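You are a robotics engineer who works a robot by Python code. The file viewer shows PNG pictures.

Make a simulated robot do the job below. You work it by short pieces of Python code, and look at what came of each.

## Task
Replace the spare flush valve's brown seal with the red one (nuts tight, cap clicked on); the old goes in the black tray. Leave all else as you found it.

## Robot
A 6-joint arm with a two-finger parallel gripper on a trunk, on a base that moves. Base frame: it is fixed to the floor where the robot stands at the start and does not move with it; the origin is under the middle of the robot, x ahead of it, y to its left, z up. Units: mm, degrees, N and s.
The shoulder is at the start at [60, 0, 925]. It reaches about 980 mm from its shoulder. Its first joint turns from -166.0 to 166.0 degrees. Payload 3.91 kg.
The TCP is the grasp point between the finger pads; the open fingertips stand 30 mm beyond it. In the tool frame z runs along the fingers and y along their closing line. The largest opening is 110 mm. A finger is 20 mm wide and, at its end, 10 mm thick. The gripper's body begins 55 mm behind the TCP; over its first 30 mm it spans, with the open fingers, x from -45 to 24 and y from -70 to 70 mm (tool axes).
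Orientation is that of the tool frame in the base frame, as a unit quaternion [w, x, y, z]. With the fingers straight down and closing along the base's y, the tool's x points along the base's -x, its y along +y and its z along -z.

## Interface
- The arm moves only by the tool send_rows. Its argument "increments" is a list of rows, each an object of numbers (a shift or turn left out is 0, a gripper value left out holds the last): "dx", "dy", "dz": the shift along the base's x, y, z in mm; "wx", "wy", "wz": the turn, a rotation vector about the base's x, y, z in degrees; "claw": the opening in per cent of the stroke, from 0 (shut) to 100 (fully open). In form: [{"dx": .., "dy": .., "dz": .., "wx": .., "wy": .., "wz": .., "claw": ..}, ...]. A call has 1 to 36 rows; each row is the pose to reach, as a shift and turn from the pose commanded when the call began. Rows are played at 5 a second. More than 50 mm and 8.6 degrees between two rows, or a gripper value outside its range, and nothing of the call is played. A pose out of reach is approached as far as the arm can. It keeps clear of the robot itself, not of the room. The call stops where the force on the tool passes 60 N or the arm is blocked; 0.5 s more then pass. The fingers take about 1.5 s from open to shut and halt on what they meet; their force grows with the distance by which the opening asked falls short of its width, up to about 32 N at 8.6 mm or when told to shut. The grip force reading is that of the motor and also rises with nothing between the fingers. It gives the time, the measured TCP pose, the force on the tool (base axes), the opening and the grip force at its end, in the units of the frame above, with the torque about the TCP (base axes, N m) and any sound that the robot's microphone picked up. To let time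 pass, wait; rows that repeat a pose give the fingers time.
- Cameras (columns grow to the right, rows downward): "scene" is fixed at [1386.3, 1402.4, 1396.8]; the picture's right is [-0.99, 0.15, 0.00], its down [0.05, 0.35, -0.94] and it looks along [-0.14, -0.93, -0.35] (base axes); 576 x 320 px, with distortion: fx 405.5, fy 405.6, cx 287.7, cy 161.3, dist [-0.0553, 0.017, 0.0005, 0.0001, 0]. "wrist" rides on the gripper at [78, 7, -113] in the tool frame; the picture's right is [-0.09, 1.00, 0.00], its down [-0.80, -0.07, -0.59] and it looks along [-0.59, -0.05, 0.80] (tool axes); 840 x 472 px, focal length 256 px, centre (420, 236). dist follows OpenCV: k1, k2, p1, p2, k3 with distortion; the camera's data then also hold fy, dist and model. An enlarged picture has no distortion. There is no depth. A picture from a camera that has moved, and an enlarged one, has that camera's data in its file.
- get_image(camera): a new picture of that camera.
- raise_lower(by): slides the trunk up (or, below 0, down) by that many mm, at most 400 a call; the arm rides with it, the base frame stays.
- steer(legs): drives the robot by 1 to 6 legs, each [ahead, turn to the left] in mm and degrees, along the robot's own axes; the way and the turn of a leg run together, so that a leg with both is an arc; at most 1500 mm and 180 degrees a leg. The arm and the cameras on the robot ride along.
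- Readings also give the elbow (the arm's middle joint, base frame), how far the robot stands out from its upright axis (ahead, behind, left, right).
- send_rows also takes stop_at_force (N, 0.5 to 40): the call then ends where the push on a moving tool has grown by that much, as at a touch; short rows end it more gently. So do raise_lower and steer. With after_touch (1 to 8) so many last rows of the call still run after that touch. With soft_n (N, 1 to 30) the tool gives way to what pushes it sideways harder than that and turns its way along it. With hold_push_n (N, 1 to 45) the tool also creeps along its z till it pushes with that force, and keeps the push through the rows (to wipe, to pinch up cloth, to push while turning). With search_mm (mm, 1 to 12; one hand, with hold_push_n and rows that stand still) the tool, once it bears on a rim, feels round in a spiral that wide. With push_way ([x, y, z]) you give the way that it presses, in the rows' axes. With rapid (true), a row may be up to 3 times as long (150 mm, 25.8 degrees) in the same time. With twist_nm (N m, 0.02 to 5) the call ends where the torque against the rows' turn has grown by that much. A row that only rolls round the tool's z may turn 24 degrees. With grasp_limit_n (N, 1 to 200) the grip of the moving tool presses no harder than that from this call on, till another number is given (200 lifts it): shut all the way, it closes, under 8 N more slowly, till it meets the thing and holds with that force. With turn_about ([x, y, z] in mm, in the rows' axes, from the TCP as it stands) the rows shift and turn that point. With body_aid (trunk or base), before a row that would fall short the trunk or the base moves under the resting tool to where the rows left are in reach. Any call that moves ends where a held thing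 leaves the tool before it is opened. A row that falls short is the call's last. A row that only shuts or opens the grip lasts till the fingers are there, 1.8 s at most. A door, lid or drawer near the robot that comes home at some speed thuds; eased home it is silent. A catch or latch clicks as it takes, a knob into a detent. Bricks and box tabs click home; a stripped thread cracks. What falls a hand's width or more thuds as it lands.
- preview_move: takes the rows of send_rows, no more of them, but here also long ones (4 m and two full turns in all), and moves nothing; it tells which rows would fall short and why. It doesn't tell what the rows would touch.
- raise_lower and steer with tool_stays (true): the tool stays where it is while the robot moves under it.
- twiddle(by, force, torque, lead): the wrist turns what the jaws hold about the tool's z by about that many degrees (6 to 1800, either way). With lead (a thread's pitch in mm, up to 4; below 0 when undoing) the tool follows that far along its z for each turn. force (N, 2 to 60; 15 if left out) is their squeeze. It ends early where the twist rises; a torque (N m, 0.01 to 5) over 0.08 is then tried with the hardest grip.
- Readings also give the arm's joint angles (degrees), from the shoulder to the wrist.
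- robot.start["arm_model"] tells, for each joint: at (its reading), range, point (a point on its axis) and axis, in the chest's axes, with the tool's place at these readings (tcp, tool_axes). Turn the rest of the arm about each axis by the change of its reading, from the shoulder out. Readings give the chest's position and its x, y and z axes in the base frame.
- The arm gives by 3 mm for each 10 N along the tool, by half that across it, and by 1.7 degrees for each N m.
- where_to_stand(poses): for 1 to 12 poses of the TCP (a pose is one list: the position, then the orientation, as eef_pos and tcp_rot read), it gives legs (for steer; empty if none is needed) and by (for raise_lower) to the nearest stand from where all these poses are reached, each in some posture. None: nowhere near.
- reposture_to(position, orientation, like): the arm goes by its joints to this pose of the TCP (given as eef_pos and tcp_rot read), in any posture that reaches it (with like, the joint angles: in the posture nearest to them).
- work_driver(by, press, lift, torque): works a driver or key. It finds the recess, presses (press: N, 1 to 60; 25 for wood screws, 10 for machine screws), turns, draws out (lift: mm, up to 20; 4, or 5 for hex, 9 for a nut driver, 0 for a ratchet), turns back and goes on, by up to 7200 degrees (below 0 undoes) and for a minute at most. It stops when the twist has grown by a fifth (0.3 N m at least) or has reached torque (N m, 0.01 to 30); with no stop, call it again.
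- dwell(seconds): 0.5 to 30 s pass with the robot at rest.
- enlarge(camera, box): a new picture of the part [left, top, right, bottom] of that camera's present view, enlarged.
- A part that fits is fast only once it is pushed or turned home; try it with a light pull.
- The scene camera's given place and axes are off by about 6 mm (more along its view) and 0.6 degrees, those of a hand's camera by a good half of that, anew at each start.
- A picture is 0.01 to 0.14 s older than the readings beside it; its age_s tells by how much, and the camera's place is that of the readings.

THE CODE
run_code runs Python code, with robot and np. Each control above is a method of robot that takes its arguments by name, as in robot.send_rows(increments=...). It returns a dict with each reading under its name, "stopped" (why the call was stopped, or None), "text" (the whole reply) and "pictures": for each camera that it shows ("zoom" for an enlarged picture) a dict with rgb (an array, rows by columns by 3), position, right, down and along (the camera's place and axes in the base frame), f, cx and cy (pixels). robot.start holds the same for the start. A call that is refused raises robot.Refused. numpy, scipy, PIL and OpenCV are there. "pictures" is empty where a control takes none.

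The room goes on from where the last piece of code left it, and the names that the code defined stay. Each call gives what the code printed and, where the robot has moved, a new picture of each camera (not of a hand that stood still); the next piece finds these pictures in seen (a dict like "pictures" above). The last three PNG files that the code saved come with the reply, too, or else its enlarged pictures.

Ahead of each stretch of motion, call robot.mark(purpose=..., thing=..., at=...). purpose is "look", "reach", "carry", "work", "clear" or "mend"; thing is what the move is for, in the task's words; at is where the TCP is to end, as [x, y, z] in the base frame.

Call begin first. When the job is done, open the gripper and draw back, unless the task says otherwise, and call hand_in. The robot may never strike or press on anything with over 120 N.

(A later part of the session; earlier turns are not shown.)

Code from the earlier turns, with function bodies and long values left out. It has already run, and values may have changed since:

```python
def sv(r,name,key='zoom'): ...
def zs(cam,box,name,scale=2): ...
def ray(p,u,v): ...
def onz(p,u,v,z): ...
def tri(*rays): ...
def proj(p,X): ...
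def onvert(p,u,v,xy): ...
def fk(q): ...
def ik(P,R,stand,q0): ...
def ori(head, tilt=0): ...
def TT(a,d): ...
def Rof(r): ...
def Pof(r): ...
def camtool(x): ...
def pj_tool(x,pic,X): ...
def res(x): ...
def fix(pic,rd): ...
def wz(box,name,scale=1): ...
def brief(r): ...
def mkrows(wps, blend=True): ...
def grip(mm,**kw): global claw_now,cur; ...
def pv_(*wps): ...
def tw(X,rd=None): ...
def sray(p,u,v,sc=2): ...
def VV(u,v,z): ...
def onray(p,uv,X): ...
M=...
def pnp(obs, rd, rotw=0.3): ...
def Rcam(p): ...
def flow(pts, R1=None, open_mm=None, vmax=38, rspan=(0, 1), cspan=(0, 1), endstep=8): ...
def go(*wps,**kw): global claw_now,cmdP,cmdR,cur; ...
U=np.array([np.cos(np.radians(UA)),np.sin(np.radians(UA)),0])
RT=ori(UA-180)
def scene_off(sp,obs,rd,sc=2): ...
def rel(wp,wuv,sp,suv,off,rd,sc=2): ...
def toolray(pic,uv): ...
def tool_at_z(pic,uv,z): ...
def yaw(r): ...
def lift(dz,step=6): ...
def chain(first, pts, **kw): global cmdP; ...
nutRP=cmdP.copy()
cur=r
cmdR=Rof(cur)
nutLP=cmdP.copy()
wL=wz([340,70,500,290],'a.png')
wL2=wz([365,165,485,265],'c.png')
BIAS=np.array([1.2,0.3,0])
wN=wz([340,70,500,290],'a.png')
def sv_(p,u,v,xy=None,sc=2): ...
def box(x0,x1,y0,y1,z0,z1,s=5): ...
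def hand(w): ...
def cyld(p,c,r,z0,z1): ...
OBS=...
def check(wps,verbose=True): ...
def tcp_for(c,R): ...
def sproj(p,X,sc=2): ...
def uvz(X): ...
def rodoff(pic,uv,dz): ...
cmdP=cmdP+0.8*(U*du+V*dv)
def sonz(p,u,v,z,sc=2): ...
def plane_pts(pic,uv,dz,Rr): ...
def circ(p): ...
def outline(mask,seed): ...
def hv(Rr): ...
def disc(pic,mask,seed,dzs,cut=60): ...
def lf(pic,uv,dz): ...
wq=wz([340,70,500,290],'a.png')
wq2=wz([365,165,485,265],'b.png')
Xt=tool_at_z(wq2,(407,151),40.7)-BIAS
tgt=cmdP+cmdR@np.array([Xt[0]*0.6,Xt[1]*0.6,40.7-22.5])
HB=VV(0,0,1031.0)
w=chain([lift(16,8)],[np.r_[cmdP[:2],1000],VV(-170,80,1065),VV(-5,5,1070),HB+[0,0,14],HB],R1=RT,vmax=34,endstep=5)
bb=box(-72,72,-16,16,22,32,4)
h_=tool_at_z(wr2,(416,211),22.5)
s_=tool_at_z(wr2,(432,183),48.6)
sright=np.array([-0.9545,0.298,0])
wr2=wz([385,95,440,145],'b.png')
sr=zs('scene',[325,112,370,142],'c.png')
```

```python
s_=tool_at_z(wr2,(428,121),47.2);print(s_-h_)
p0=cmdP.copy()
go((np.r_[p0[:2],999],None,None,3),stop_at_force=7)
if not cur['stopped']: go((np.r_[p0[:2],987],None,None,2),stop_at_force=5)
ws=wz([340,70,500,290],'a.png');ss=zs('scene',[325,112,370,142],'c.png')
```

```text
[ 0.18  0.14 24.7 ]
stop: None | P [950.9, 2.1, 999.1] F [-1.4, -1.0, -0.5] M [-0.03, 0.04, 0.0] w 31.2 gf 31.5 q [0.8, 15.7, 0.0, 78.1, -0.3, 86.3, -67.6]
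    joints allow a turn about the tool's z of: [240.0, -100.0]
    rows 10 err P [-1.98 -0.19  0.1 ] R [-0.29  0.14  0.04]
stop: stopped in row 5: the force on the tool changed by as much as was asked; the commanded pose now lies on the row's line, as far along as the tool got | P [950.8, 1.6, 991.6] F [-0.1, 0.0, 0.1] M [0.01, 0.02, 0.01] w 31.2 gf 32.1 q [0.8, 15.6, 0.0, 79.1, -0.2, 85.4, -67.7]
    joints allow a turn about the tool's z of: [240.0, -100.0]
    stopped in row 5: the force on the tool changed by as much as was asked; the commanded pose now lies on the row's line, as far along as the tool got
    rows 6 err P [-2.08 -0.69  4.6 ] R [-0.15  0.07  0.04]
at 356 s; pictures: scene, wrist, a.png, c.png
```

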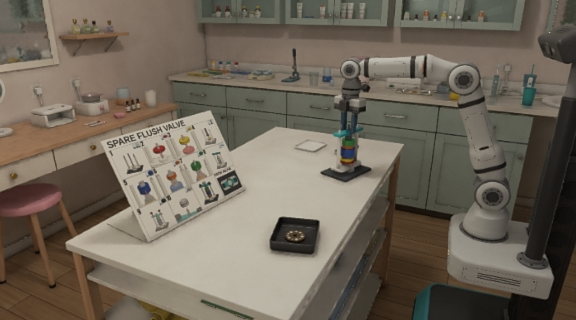

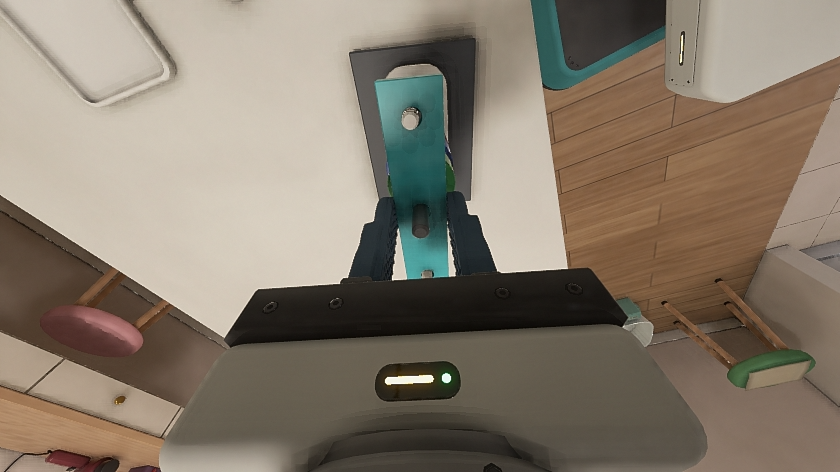

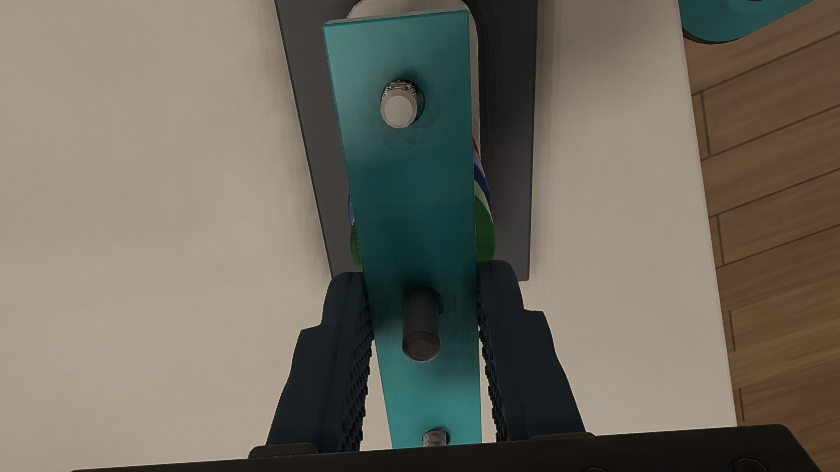

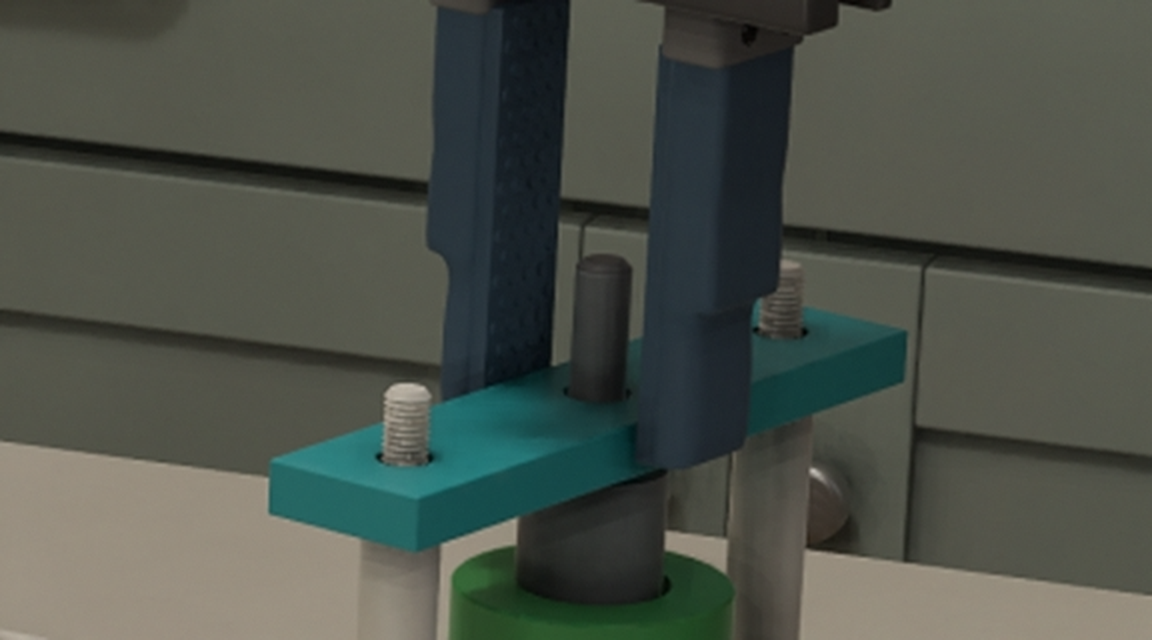

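```python
cmdP=cmdP-U*1.5;cmdP[2]=992.2
robot.mark(purpose='clear',thing='teal bridge',at=VV(0,0,1040).round().tolist())
grip(44)
robot.mark(purpose='reach',thing='left nut',at=nutLP.round().tolist())
w=chain([lift(24,12)],[np.r_[cmdP[:2],1058],VV(-170,100,1045),np.r_[nutLP[:2],950],nutLP+[0,0,19]],R1=RT,endstep=7);check(w)
go(*w)
wt=wz([365,165,485,265],'a.png');st_=zs('scene',[335,128,380,158],'c.png')
```

```text
stop: None | P [952.8, 2.2, 992.7] F [-0.6, -0.8, -0.7] M [0.02, 0.0, 0.03] w 44.3 gf 0.2 q [0.7, 15.7, 0.0, 79.0, -0.2, 85.4, -67.5]
    mean force: [-0.09, -0.25, 0.28]
    joints allow a turn about the tool's z of: [240.0, -100.0]
0 [   2.    0. 1016.] [  1.  16.  75.  -0.  89. -68.] 0.0 rod 17.5
1 [  -2.    2. 1032.] [  1.  16.  72.  -0.  92. -68.] 0.0 rod 16.7
2 [ -24.   15. 1048.] [  4.  17.  68.  -0.  95. -71.] 0.0 rod 25.0
3 [ -56.   34. 1052.] [  8.  19.  65.  -0.  96. -75.] 0.0 postR 37.3
4 [ -88.   53. 1051.] [ 12.  21.  62.  -0.  97. -79.] 0.0 postR 43.6
5 [-121.   71. 1047.] [ 16.  23.  60.  -0.  97. -82.] 0.0 postR 69.0
6 [-152.   89. 1038.] [ 19.  25.  58.  -0.  97. -86.] 0.0 postR 100.4
7 [-183.  106. 1024.] [ 22.  28.  56.  -0.  96. -89.] 0.0 tube 103.7
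8 [-211.  121. 1005.] [ 25.  30.  55.  -0.  95. -92.] 0.0 tube 100.0
9 [-236.  133.  980.] [ 27.  32.  56.  -0.  92. -94.] 0.0 tube 101.8
10 [-254.  142.  948.] [ 29.  33.  59.  -0.  88. -96.] 0.0 tube 108.0
11 [-264.  147.  914.] [ 30.  34.  62.  -0.  83. -96.] 0.0 table 83.1
12 [-269.  149.  885.] [ 30.  35.  65.  -0.  79. -97.] 0.0 table 54.8
13 [-270.  150.  865.] [ 30.  36.  68.  -0.  77. -97.] 0.0 table 34.8
14 [-270.  150.  854.] [ 30.  36.  69.  -0.  75. -97.] 0.0 table 23.5
stop: None | P [826.1, -282.4, 856.1] F [-1.0, -0.3, 0.2] M [0.05, 0.02, 0.02] w 44.3 gf 0.1 q [30.0, 35.9, 0.0, 68.6, -0.2, 75.5, -96.8]
    joints allow a turn about the tool's z of: [270.0, -70.0]
    rows 16 err P [-0.36  0.19  2.1 ] R [-0.15  0.07  0.04]
at 360 s; pictures: scene, wrist, a.png, c.png
```

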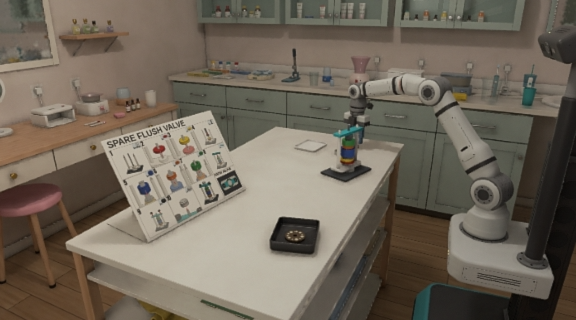

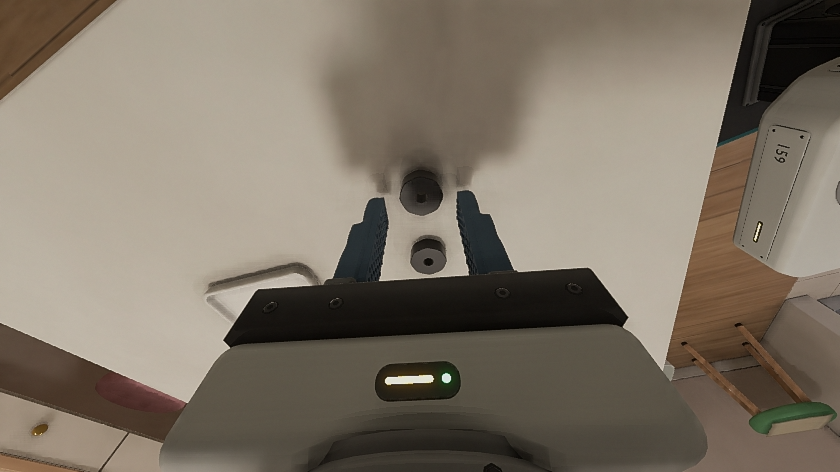

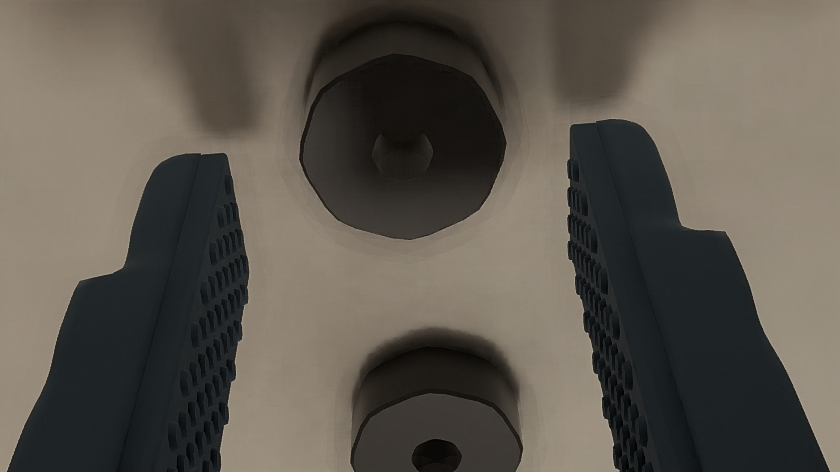

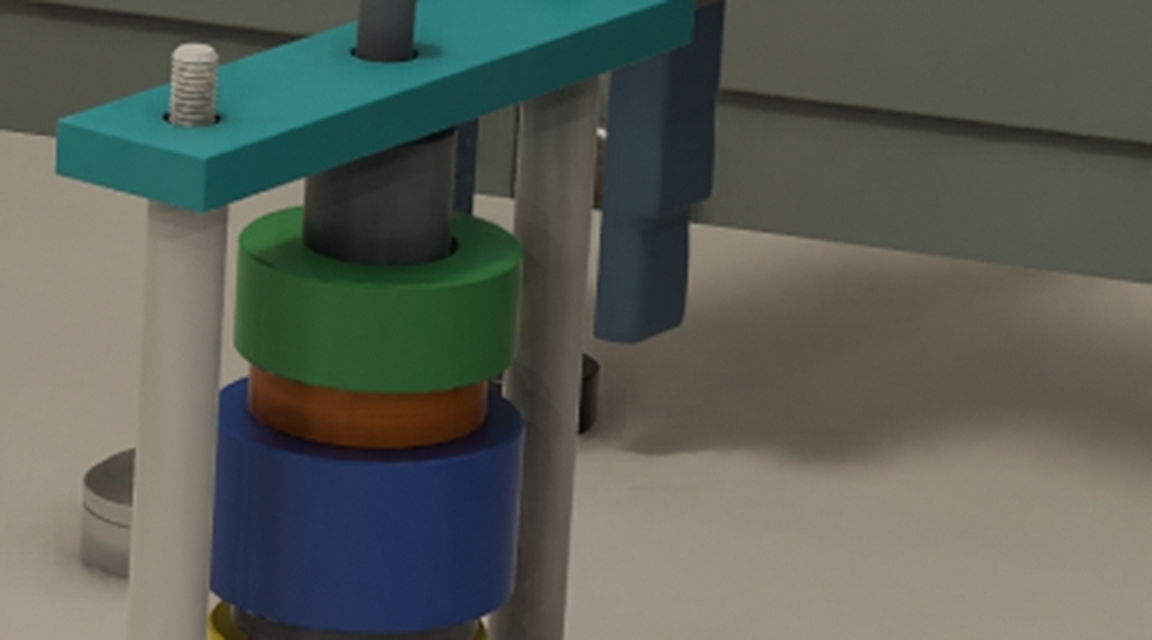

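```python
Xt=tool_at_z(wt,(403,154),38.6)-BIAS;print(Xt)
tgt=cmdP+cmdR@np.array([Xt[0]*0.8,Xt[1]*0.6,38.6-18.5])
go((tgt,None,None,7),stop_at_force=5)
grip(0)
wu=wz([365,165,485,265],'a.png')
```

```text
[ 1.71  0.01 38.6 ]
stop: None | P [825.8, -285.0, 834.7] F [-0.1, -0.6, 0.1] M [-0.01, 0.01, -0.02] w 44.3 gf 0.0 q [30.1, 36.6, 0.0, 70.9, -0.2, 72.5, -96.9]
    joints allow a turn about the tool's z of: [270.0, -70.0]
    rows 3 err P [ 0.43 -1.59  0.8 ] R [-0.15  0.07  0.04]
stop: None | P [826.7, -283.3, 834.5] F [-0.1, -0.8, 1.2] M [-0.03, -0.01, 0.0] w 28.7 gf 31.6 q [30.0, 36.6, 0.0, 70.8, -0.2, 72.6, -96.8]
    mean force: [0.21, -0.08, 0.39]
    joints allow a turn about the tool's z of: [270.0, -70.0]
at 362 s; pictures: scene, wrist, a.png
```

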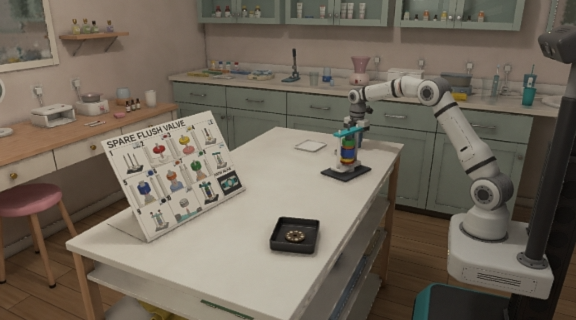

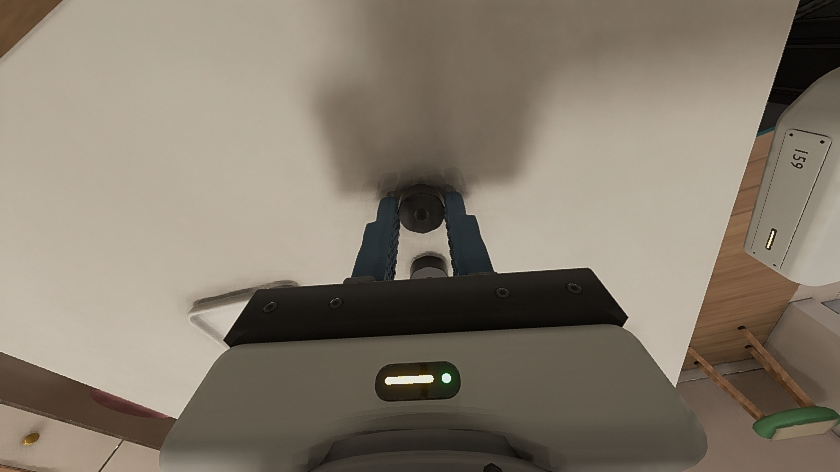

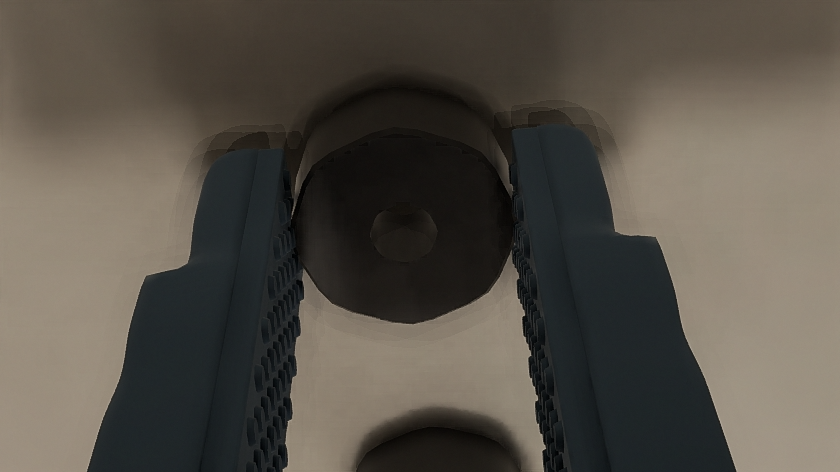

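```python
HN=VV(54.25+0.8,0,1020.5)
robot.mark(purpose='carry',thing='left nut',at=VV(54.2,0,1008).round().tolist())
w=chain([lift(16,8)],[np.r_[cmdP[:2],1000],VV(-100,110,1065),VV(50,10,1065),HN+[0,0,15],HN],R1=RT,endstep=5);check(w)
go(*w)
wv=wz([340,60,500,260],'a.png');sv1=zs('scene',[322,110,367,140],'c.png');wv2=wz([385,165,465,245],'b.png')
```

```text
0 [-271.  150.  850.] [ 30.  36.  69.  -0.  75. -97.] 0.0 table 19.4
1 [-271.  150.  866.] [ 30.  36.  68.  -0.  77. -97.] 0.0 table 35.2
2 [-269.  150.  894.] [ 30.  35.  64.  -0.  81. -97.] 0.0 table 63.7
3 [-264.  148.  930.] [ 29.  35.  59.  -0.  86. -96.] 0.0 table 99.2
4 [-253.  146.  964.] [ 29.  34.  54.  -0.  91. -95.] 0.0 tube 119.7
5 [-235.  142.  995.] [ 27.  34.  50.  -0.  96. -94.] 0.0 tube 120.7
6 [-210.  136. 1020.] [ 25.  34.  46.  -0. 100. -91.] 0.0 tube 123.2
7 [-178.  128. 1035.] [ 22.  33.  45.  -0. 102. -89.] 0.0 tube 125.4
8 [-145.  119. 1046.] [ 18.  32.  45.  -0. 103. -85.] 0.0 postR 120.9
9 [-112.  106. 1055.] [ 15.  31.  46.  -0. 103. -82.] 0.0 postR 96.3
10 [ -80.   92. 1061.] [ 12.  29.  47.  -0. 103. -79.] 0.0 postR 76.9
11 [ -48.   75. 1064.] [  8.  27.  50.  -0. 102. -75.] 0.0 postR 65.2
12 [ -18.   55. 1065.] [  5.  25.  53.  -0. 101. -72.] 0.0 rod 47.8
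13 [  12.   35. 1064.] [  1.  24.  56.  -0. 100. -68.] 0.0 rod 39.1
14 [  39.   16. 1060.] [ -2.  22.  59.   0.  99. -65.] 0.0 rod 42.2
15 [  53.    4. 1046.] [ -4.  21.  63.   0.  96. -63.] 0.0 postL 31.1
16 [  55.    0. 1029.] [ -4.  20.  67.   0.  93. -63.] 0.0 postL 16.1
17 [  55.   -0. 1020.] [ -4.  20.  69.   0.  91. -62.] 0.0 postL 9.6
stop: None | P [996.5, 32.8, 1020.4] F [-0.3, -0.5, -0.2] M [0.01, -0.01, -0.01] w 28.7 gf 32.0 q [-4.5, 19.9, 0.0, 68.7, -0.2, 91.5, -62.3]
    joints allow a turn about the tool's z of: [230.0, -110.0]
    rows 19 err P [ 2.37 -0.91 -0.1 ] R [-0.15  0.07  0.04]
at 366 s; pictures: scene, wrist, a.png, c.png, b.png
```

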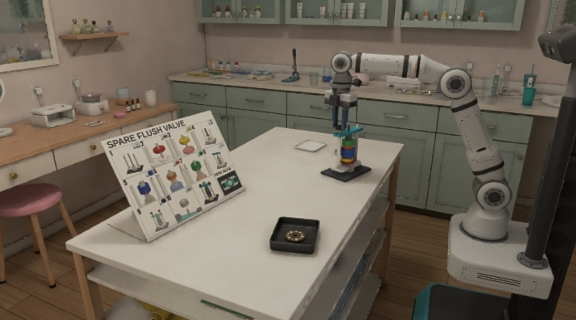

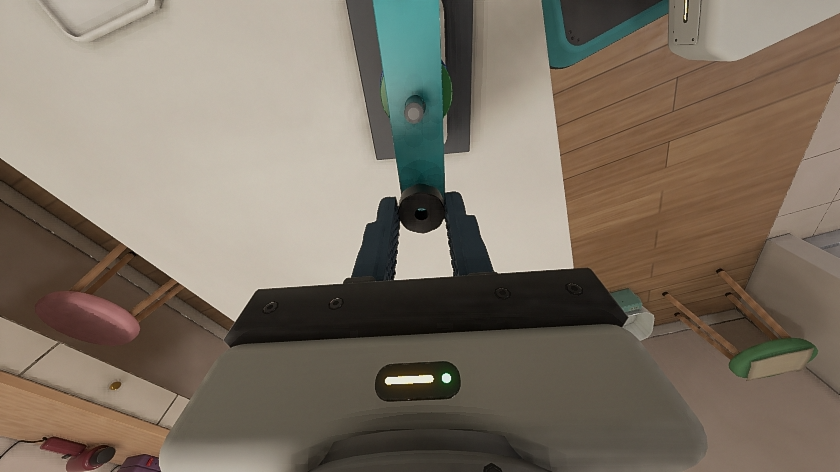

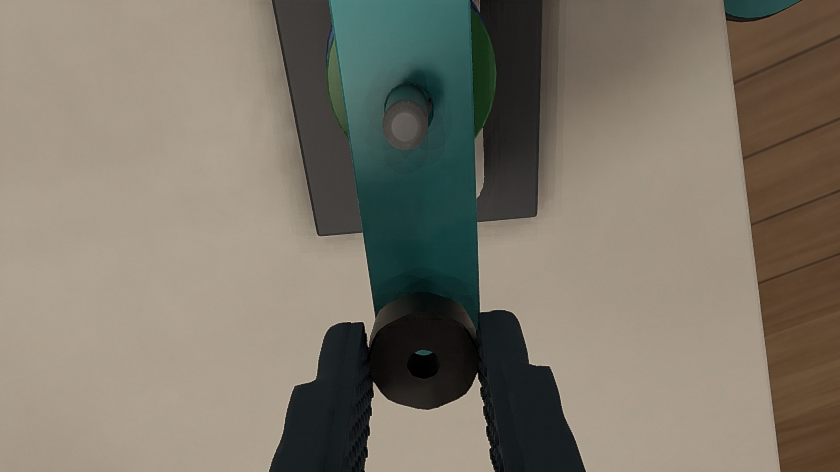

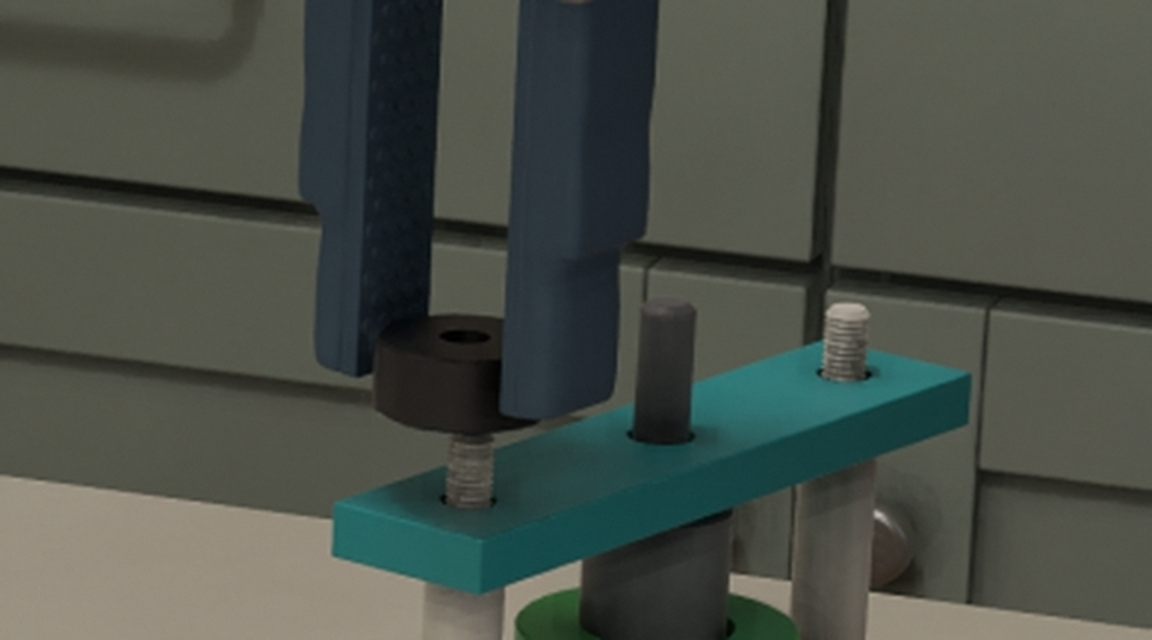

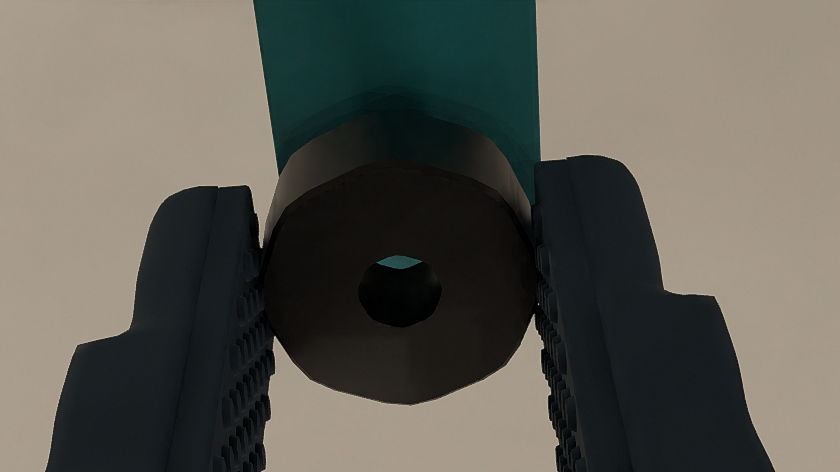

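```python
rod_=tool_at_z(wv,(405,126),23.3);nut_=tool_at_z(wv2,(400,292),19);print(rod_,nut_)
print('ref: rod - right stud / left stud in the bridge view',tool_at_z(wL,(404,89),34.3),tool_at_z(wL2,(405,214),22.9),tool_at_z(wL2,(432.5,458),34.3))
# the earlier hover over this nut, where rod and stud were both in view
Jr=None
print('bridge edges',tool_at_z(wv2,(254,0),46.7),tool_at_z(wv2,(535,0),46.7),tool_at_z(wv2,(277,170),46.7),tool_at_z(wv2,(540,150),46.7))
print(np.array([-0.963,0.269,0])@RT)
```

```text
[57.83  1.   23.3 ] [ 1.6   0.23 19.  ]
ref: rod - right stud / left stud in the bridge view [56.78  0.08 34.3 ] [ 2.23  0.44 22.9 ] [-51.27   0.62  34.3 ]
bridge edges [ 23.76 -13.96  46.7 ] [21.04 17.   46.7 ] [  2.93 -14.15  46.7 ] [ 2.8  17.02 46.7 ]
[0.6 0.8 0. ]
at 366 s; pictures: none, as the robot has not moved
```

```python
go((cmdP+cmdR@np.array([2.1,0.8,1.2]),None,None,4),stop_at_force=3)
wv=wz([385,85,445,135],'a.png');sv1=zs('scene',[322,110,367,140],'c.png');wv2=wz([385,165,465,245],'b.png')
```

```text
stop: None | P [993.9, 33.8, 1020.9] F [-1.1, 0.4, -0.2] M [-0.03, 0.0, -0.02] w 28.7 gf 31.9 q [-4.5, 19.6, 0.0, 69.2, -0.2, 91.3, -62.4]
    joints allow a turn about the tool's z of: [230.0, -110.0]
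    rows 1 err P [1.93 0.73 1.6 ] R [-0.15  0.07  0.04]
at 367 s; pictures: scene, wrist, a.png, c.png, b.png
```

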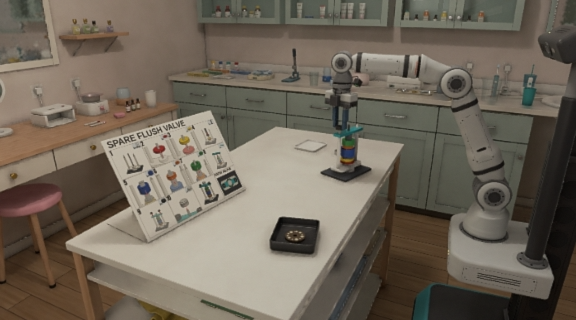

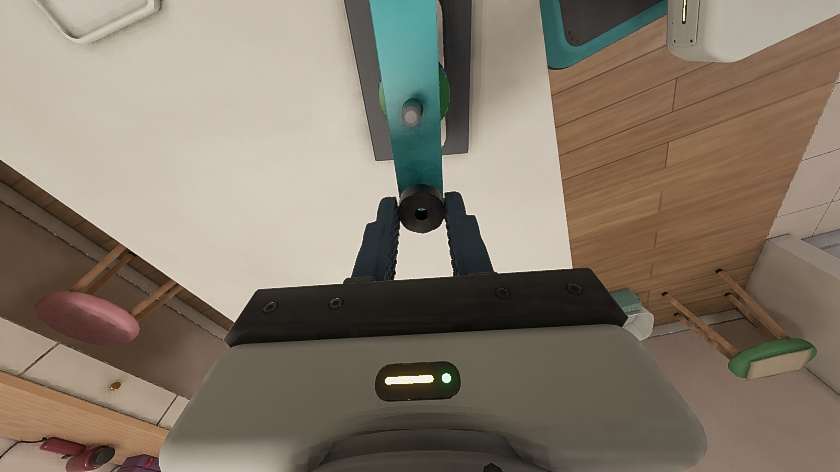

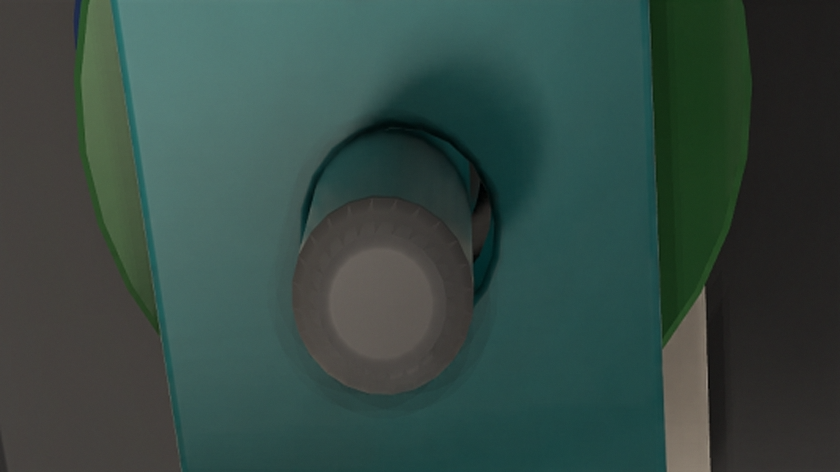

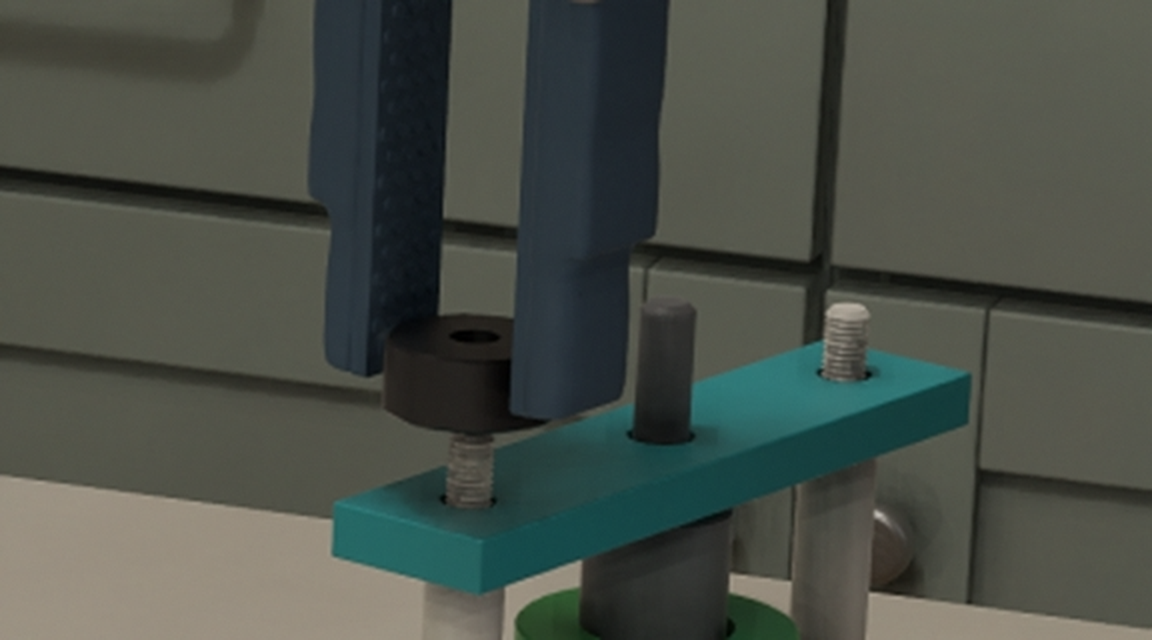

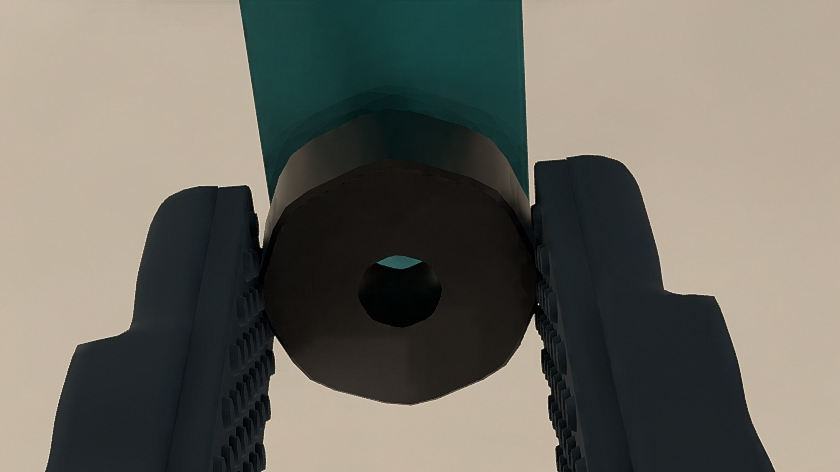

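```python
rod_=tool_at_z(wv,(381,303),23.3);d_=rod_-[54.0,-0.15,0]-nut_;print(rod_,d_)
p0=cmdP+cmdR@np.array([d_[0]*0.6,d_[1]*0.6,0])
go((p0+[0,0,-1.5],None,None,2),(p0+[0,0,-16],None,None,1.5),stop_at_force=4)
sv1=zs('scene',[322,110,367,140],'c.png');wv2=wz([365,165,485,265],'b.png')
```

```text
[56.24 -0.56 23.3 ] [ 0.64 -0.65  4.3 ]
stop: stopped in row 9: the force on the tool changed by as much as was asked; the commanded pose now lies on the row's line, as far along as the tool got | P [993.0, 33.9, 1008.6] F [-0.1, 0.2, 0.7] M [-0.02, -0.02, 0.0] w 28.7 gf 32.0 q [-4.4, 19.4, 0.0, 71.4, -0.2, 89.4, -62.5]
    joints allow a turn about the tool's z of: [230.0, -110.0]
    stopped in row 9: the force on the tool changed by as much as was asked; the commanded pose now lies on the row's line, as far along as the tool got
    rows 11 err P [1.1  1.37 5.3 ] R [-0.15  0.07  0.04]
at 369 s; pictures: scene, wrist, c.png, b.png
```

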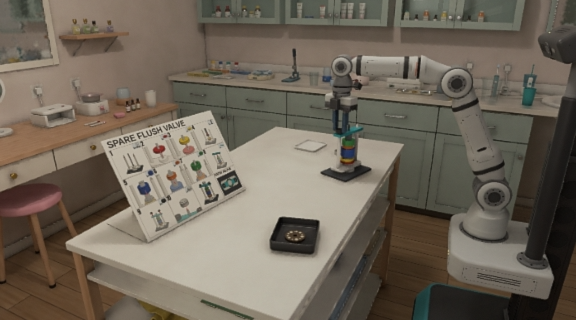

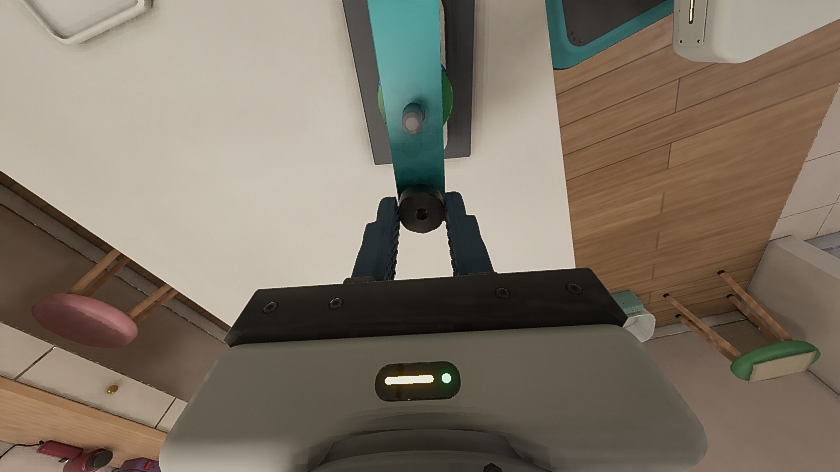

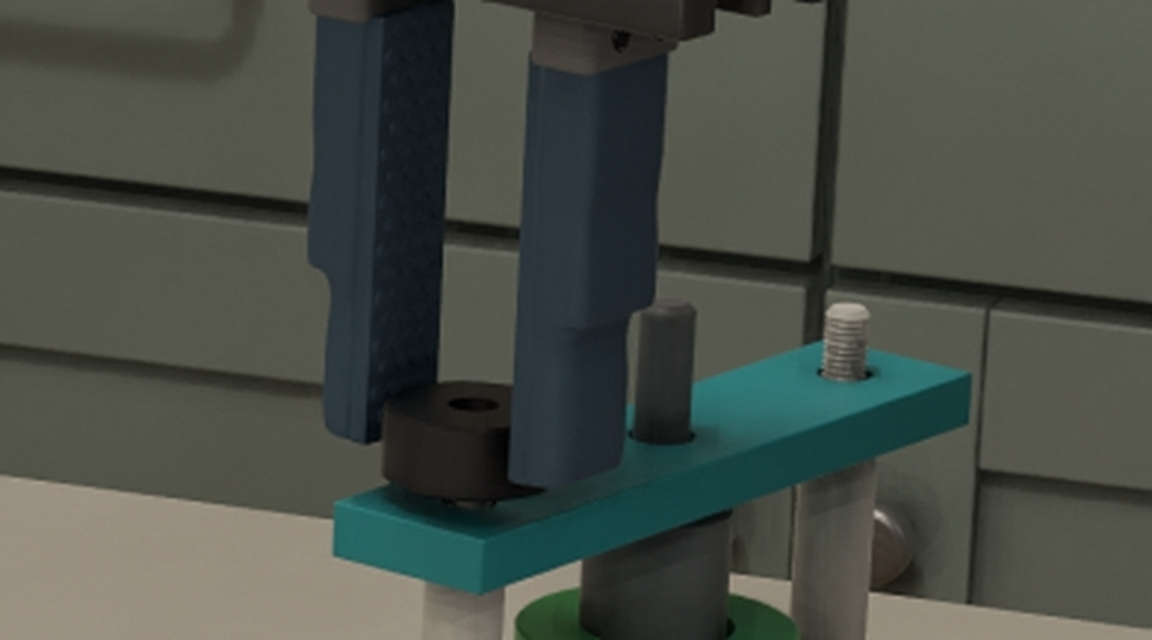

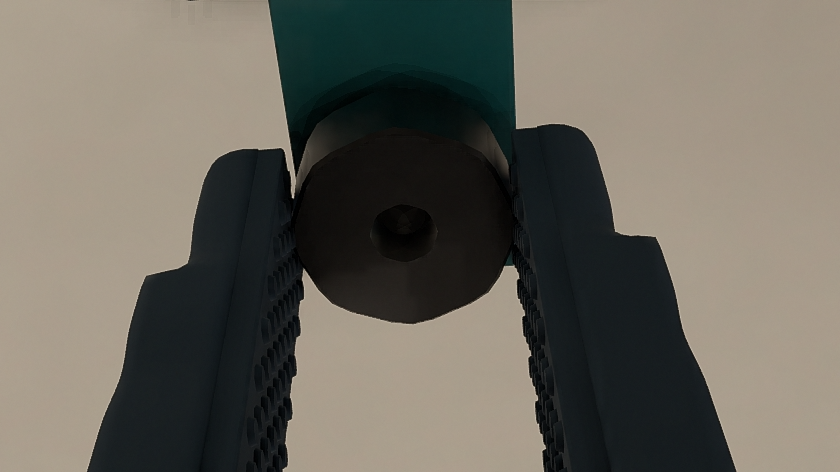

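```python
robot.mark(purpose='work',thing='left nut',at=VV(54.2,0,1004).round().tolist())
r=robot.twiddle(by=1500,force=20,torque=0.4,lead=1.25);cur=r;print(r['text'])
sv1=zs('scene',[322,110,367,140],'c.png');wv2=wz([365,165,485,265],'b.png')
```

```text
time_s: 428.6
eef_pos: [994.8, 33.0, 1004.4]
tcp_rot: [-0.004, 0.998, 0.059, 0.004]
contact_force: [0.3, -0.6, -0.1]
mean force: [-0.14, 0.15, 0.15]
moment: [0.0, 0.01, -0.04]
width: 45.7
gripper_force: 0.1
joint angles: [-4.1, 19.2, 0.0, 72.1, 0.6, 88.6, 147.7]
elbow: [660.0, 190.6, 1182.3]
trunk travel left (down, up): [-240.0, 370.0]
robot x, y, heading: [452.7, 292.0, -29.7]
stands out: [690.0, 260.0, 263.0, 263.0]
chest position: [454.6, 292.7, 814.9]
chest axes: [[0.8698, -0.4934, -0.0002], [0.4934, 0.8698, 0.0], [0.0001, 0.0, 1.0]]
fingers rolled: 1110.0
strokes: 7
at 429 s; pictures: scene, wrist, c.png, b.png
```

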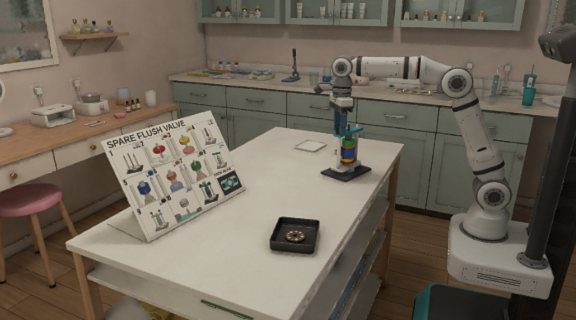

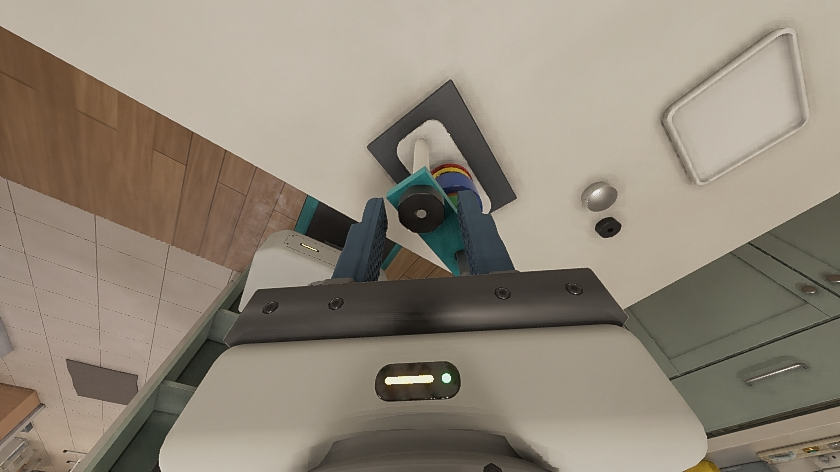

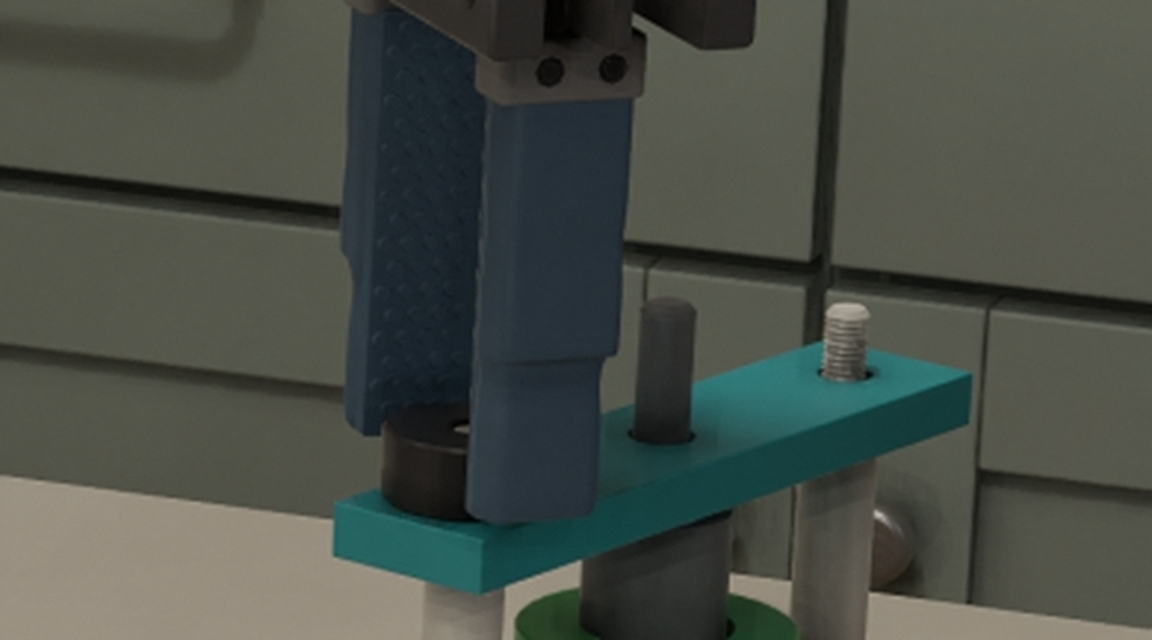

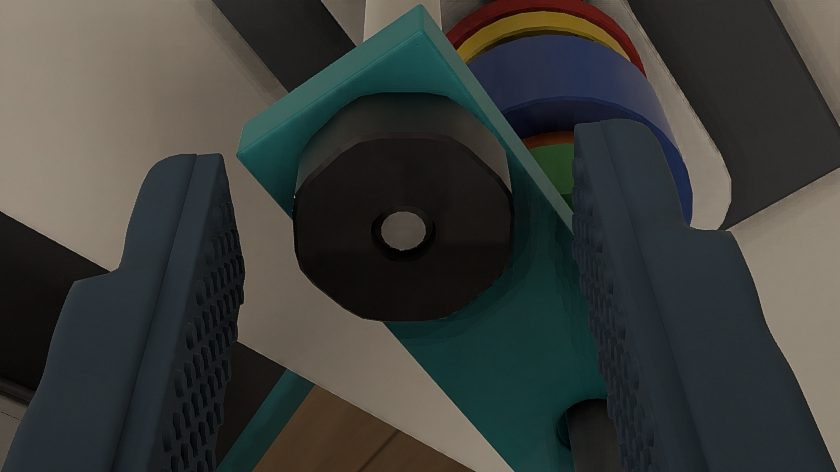

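```python
r=robot.twiddle(by=360,force=20,torque=0.4,lead=1.25);cur=r;print(r['text'])
sv1=zs('scene',[322,110,367,140],'c.png');wv2=wz([365,165,485,265],'b.png')
```

```text
time_s: 463.9
eef_pos: [994.7, 32.9, 1003.9]
tcp_rot: [-0.002, 0.495, 0.869, 0.004]
contact_force: [-1.1, 0.3, 0.2]
mean force: [-0.04, -0.12, 0.24]
moment: [0.02, 0.02, 0.02]
width: 44.3
gripper_force: 0.1
joint angles: [-4.1, 19.4, 0.0, 71.8, 0.6, 88.9, 33.9]
elbow: [656.9, 191.0, 1181.4]
trunk travel left (down, up): [-240.0, 370.0]
robot x, y, heading: [452.7, 292.0, -29.7]
stands out: [646.0, 260.0, 263.0, 263.0]
chest position: [454.6, 292.7, 814.9]
chest axes: [[0.8698, -0.4934, -0.0002], [0.4934, 0.8698, 0.0], [0.0001, 0.0, 1.0]]
fingers rolled: 245.0
strokes: 4
stopped: the twist at the wrist rose to the torque asked for
at 464 s; pictures: scene, wrist, c.png, b.png
```

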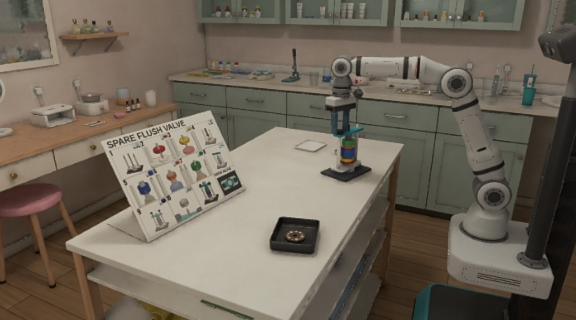

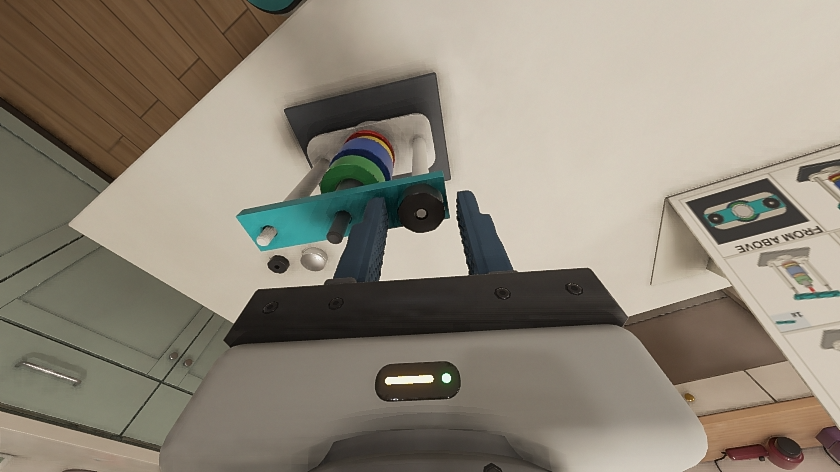

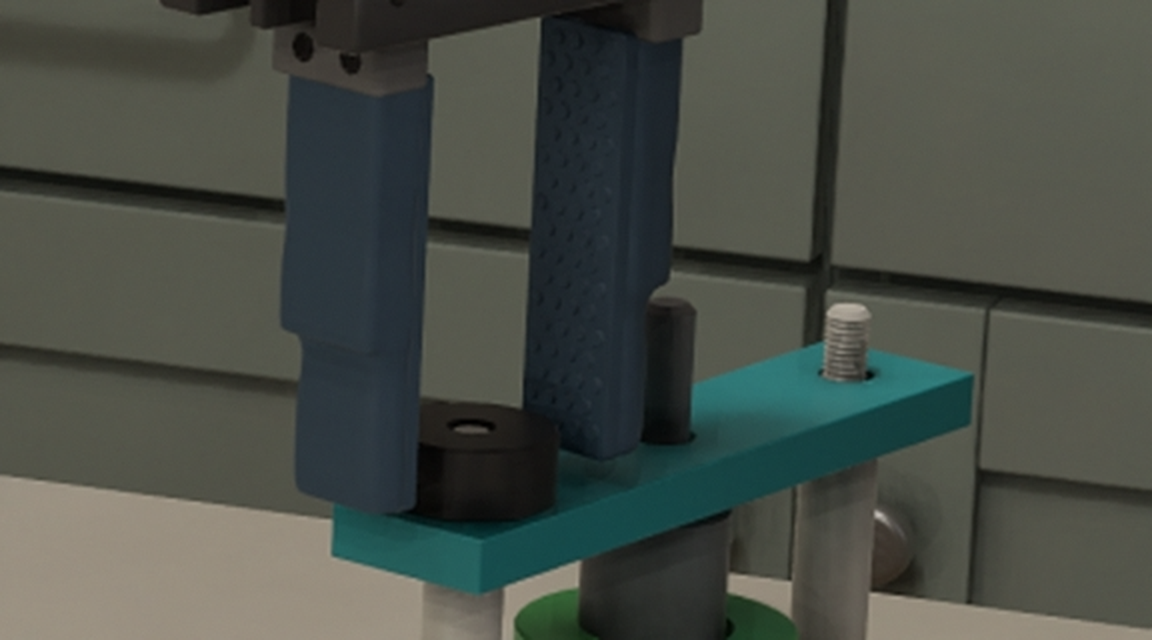

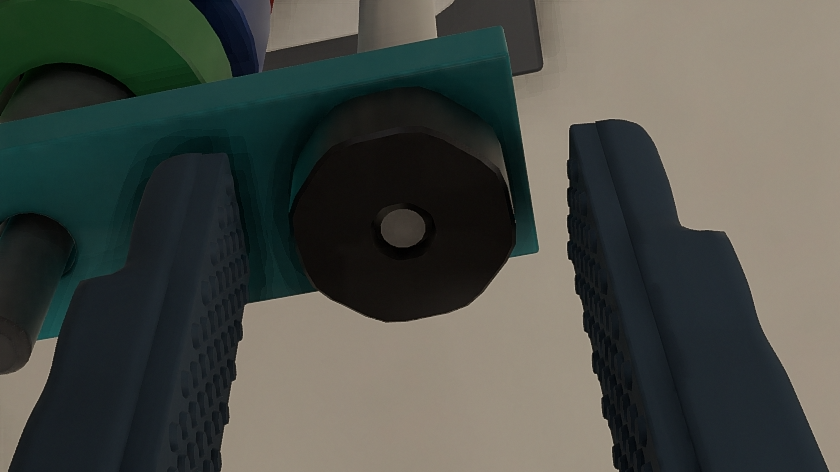

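```python
cmdR=Rof(cur);cmdP=VV(54.25,0,1004.0);claw_now=44.3/1.1
robot.mark(purpose='clear',thing='left nut',at=VV(54,0,1040).round().tolist())
robot.mark(purpose='reach',thing='right nut',at=nutRP.round().tolist())
w=chain([lift(24,12)],[VV(54,5,1065),VV(-120,115,1050),np.r_[nutRP[:2],950],nutRP+[0,0,19]],R1=RT,rspan=(0.06,0.85),endstep=7);check(w)
go(*w)
wt=wz([365,165,485,265],'a.png');st_=zs('scene',[322,115,382,165],'c.png')
```

```text
0 [  54.    0. 1028.] [-4. 20. 68.  0. 93. 34.] 0.0 rod 16.6
1 [  50.    5. 1042.] [-3. 21. 64.  0. 95. 33.] 0.0 rod 21.2
2 [  32.   18. 1054.] [-1. 22. 61.  0. 98. 27.] 0.0 rod 29.0
3 [  10.   33. 1058.] [ 2. 23. 58.  0. 99. 17.] 0.0 rod 40.2
4 [ -13.   47. 1059.] [  4.  24.  56.   0. 100.   7.] 0.0 rod 44.0
5 [ -35.   61. 1057.] [  7.  25.  55.   0. 100.  -3.] 0.0 rod 48.8
6 [ -57.   75. 1054.] [  9.  27.  53.   0. 101. -13.] 0.0 postR 62.7
7 [ -80.   89. 1050.] [ 12.  28.  51.   0. 101. -23.] 0.0 postR 65.1
8 [-102.  101. 1042.] [ 14.  30.  50.   0. 101. -33.] 0.0 postR 76.3
9 [-124.  113. 1032.] [ 16.  31.  50.   0. 100. -42.] 0.0 postR 93.6
10 [-144.  123. 1019.] [ 18.  32.  50.   0.  98. -52.] 0.0 tube 105.1
11 [-163.  132. 1002.] [ 20.  32.  52.   0.  96. -61.] 0.0 tube 94.0
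12 [-179.  138.  982.] [ 22.  33.  54.   0.  93. -70.] 0.0 tube 85.8
13 [-191.  143.  959.] [ 23.  33.  57.  -0.  90. -78.] 0.0 tube 80.4
14 [-200.  146.  934.] [ 24.  34.  61.  -0.  86. -86.] 0.0 tube 79.5
15 [-206.  148.  908.] [ 24.  34.  64.  -0.  82. -91.] 0.0 cap 66.0
16 [-209.  150.  882.] [ 25.  34.  67.  -0.  79. -91.] 0.0 cap 47.5
17 [-210.  150.  864.] [ 25.  35.  69.  -0.  76. -91.] 0.0 table 33.1
18 [-210.  150.  853.] [ 25.  35.  70.  -0.  75. -91.] 0.0 table 22.3
stop: None | P [874.1, -246.4, 852.4] F [-0.3, -0.2, -0.2] M [0.04, 0.0, -0.04] w 44.3 gf 0.1 q [24.6, 35.4, 0.0, 70.1, -0.2, 74.7, -91.2]
    joints allow a turn about the tool's z of: [260.0, -80.0]
    rows 20 err P [-0.08 -0.17 -0.4 ] R [ 0.14  0.29 -0.21]
at 468 s; pictures: scene, wrist, a.png, c.png
```

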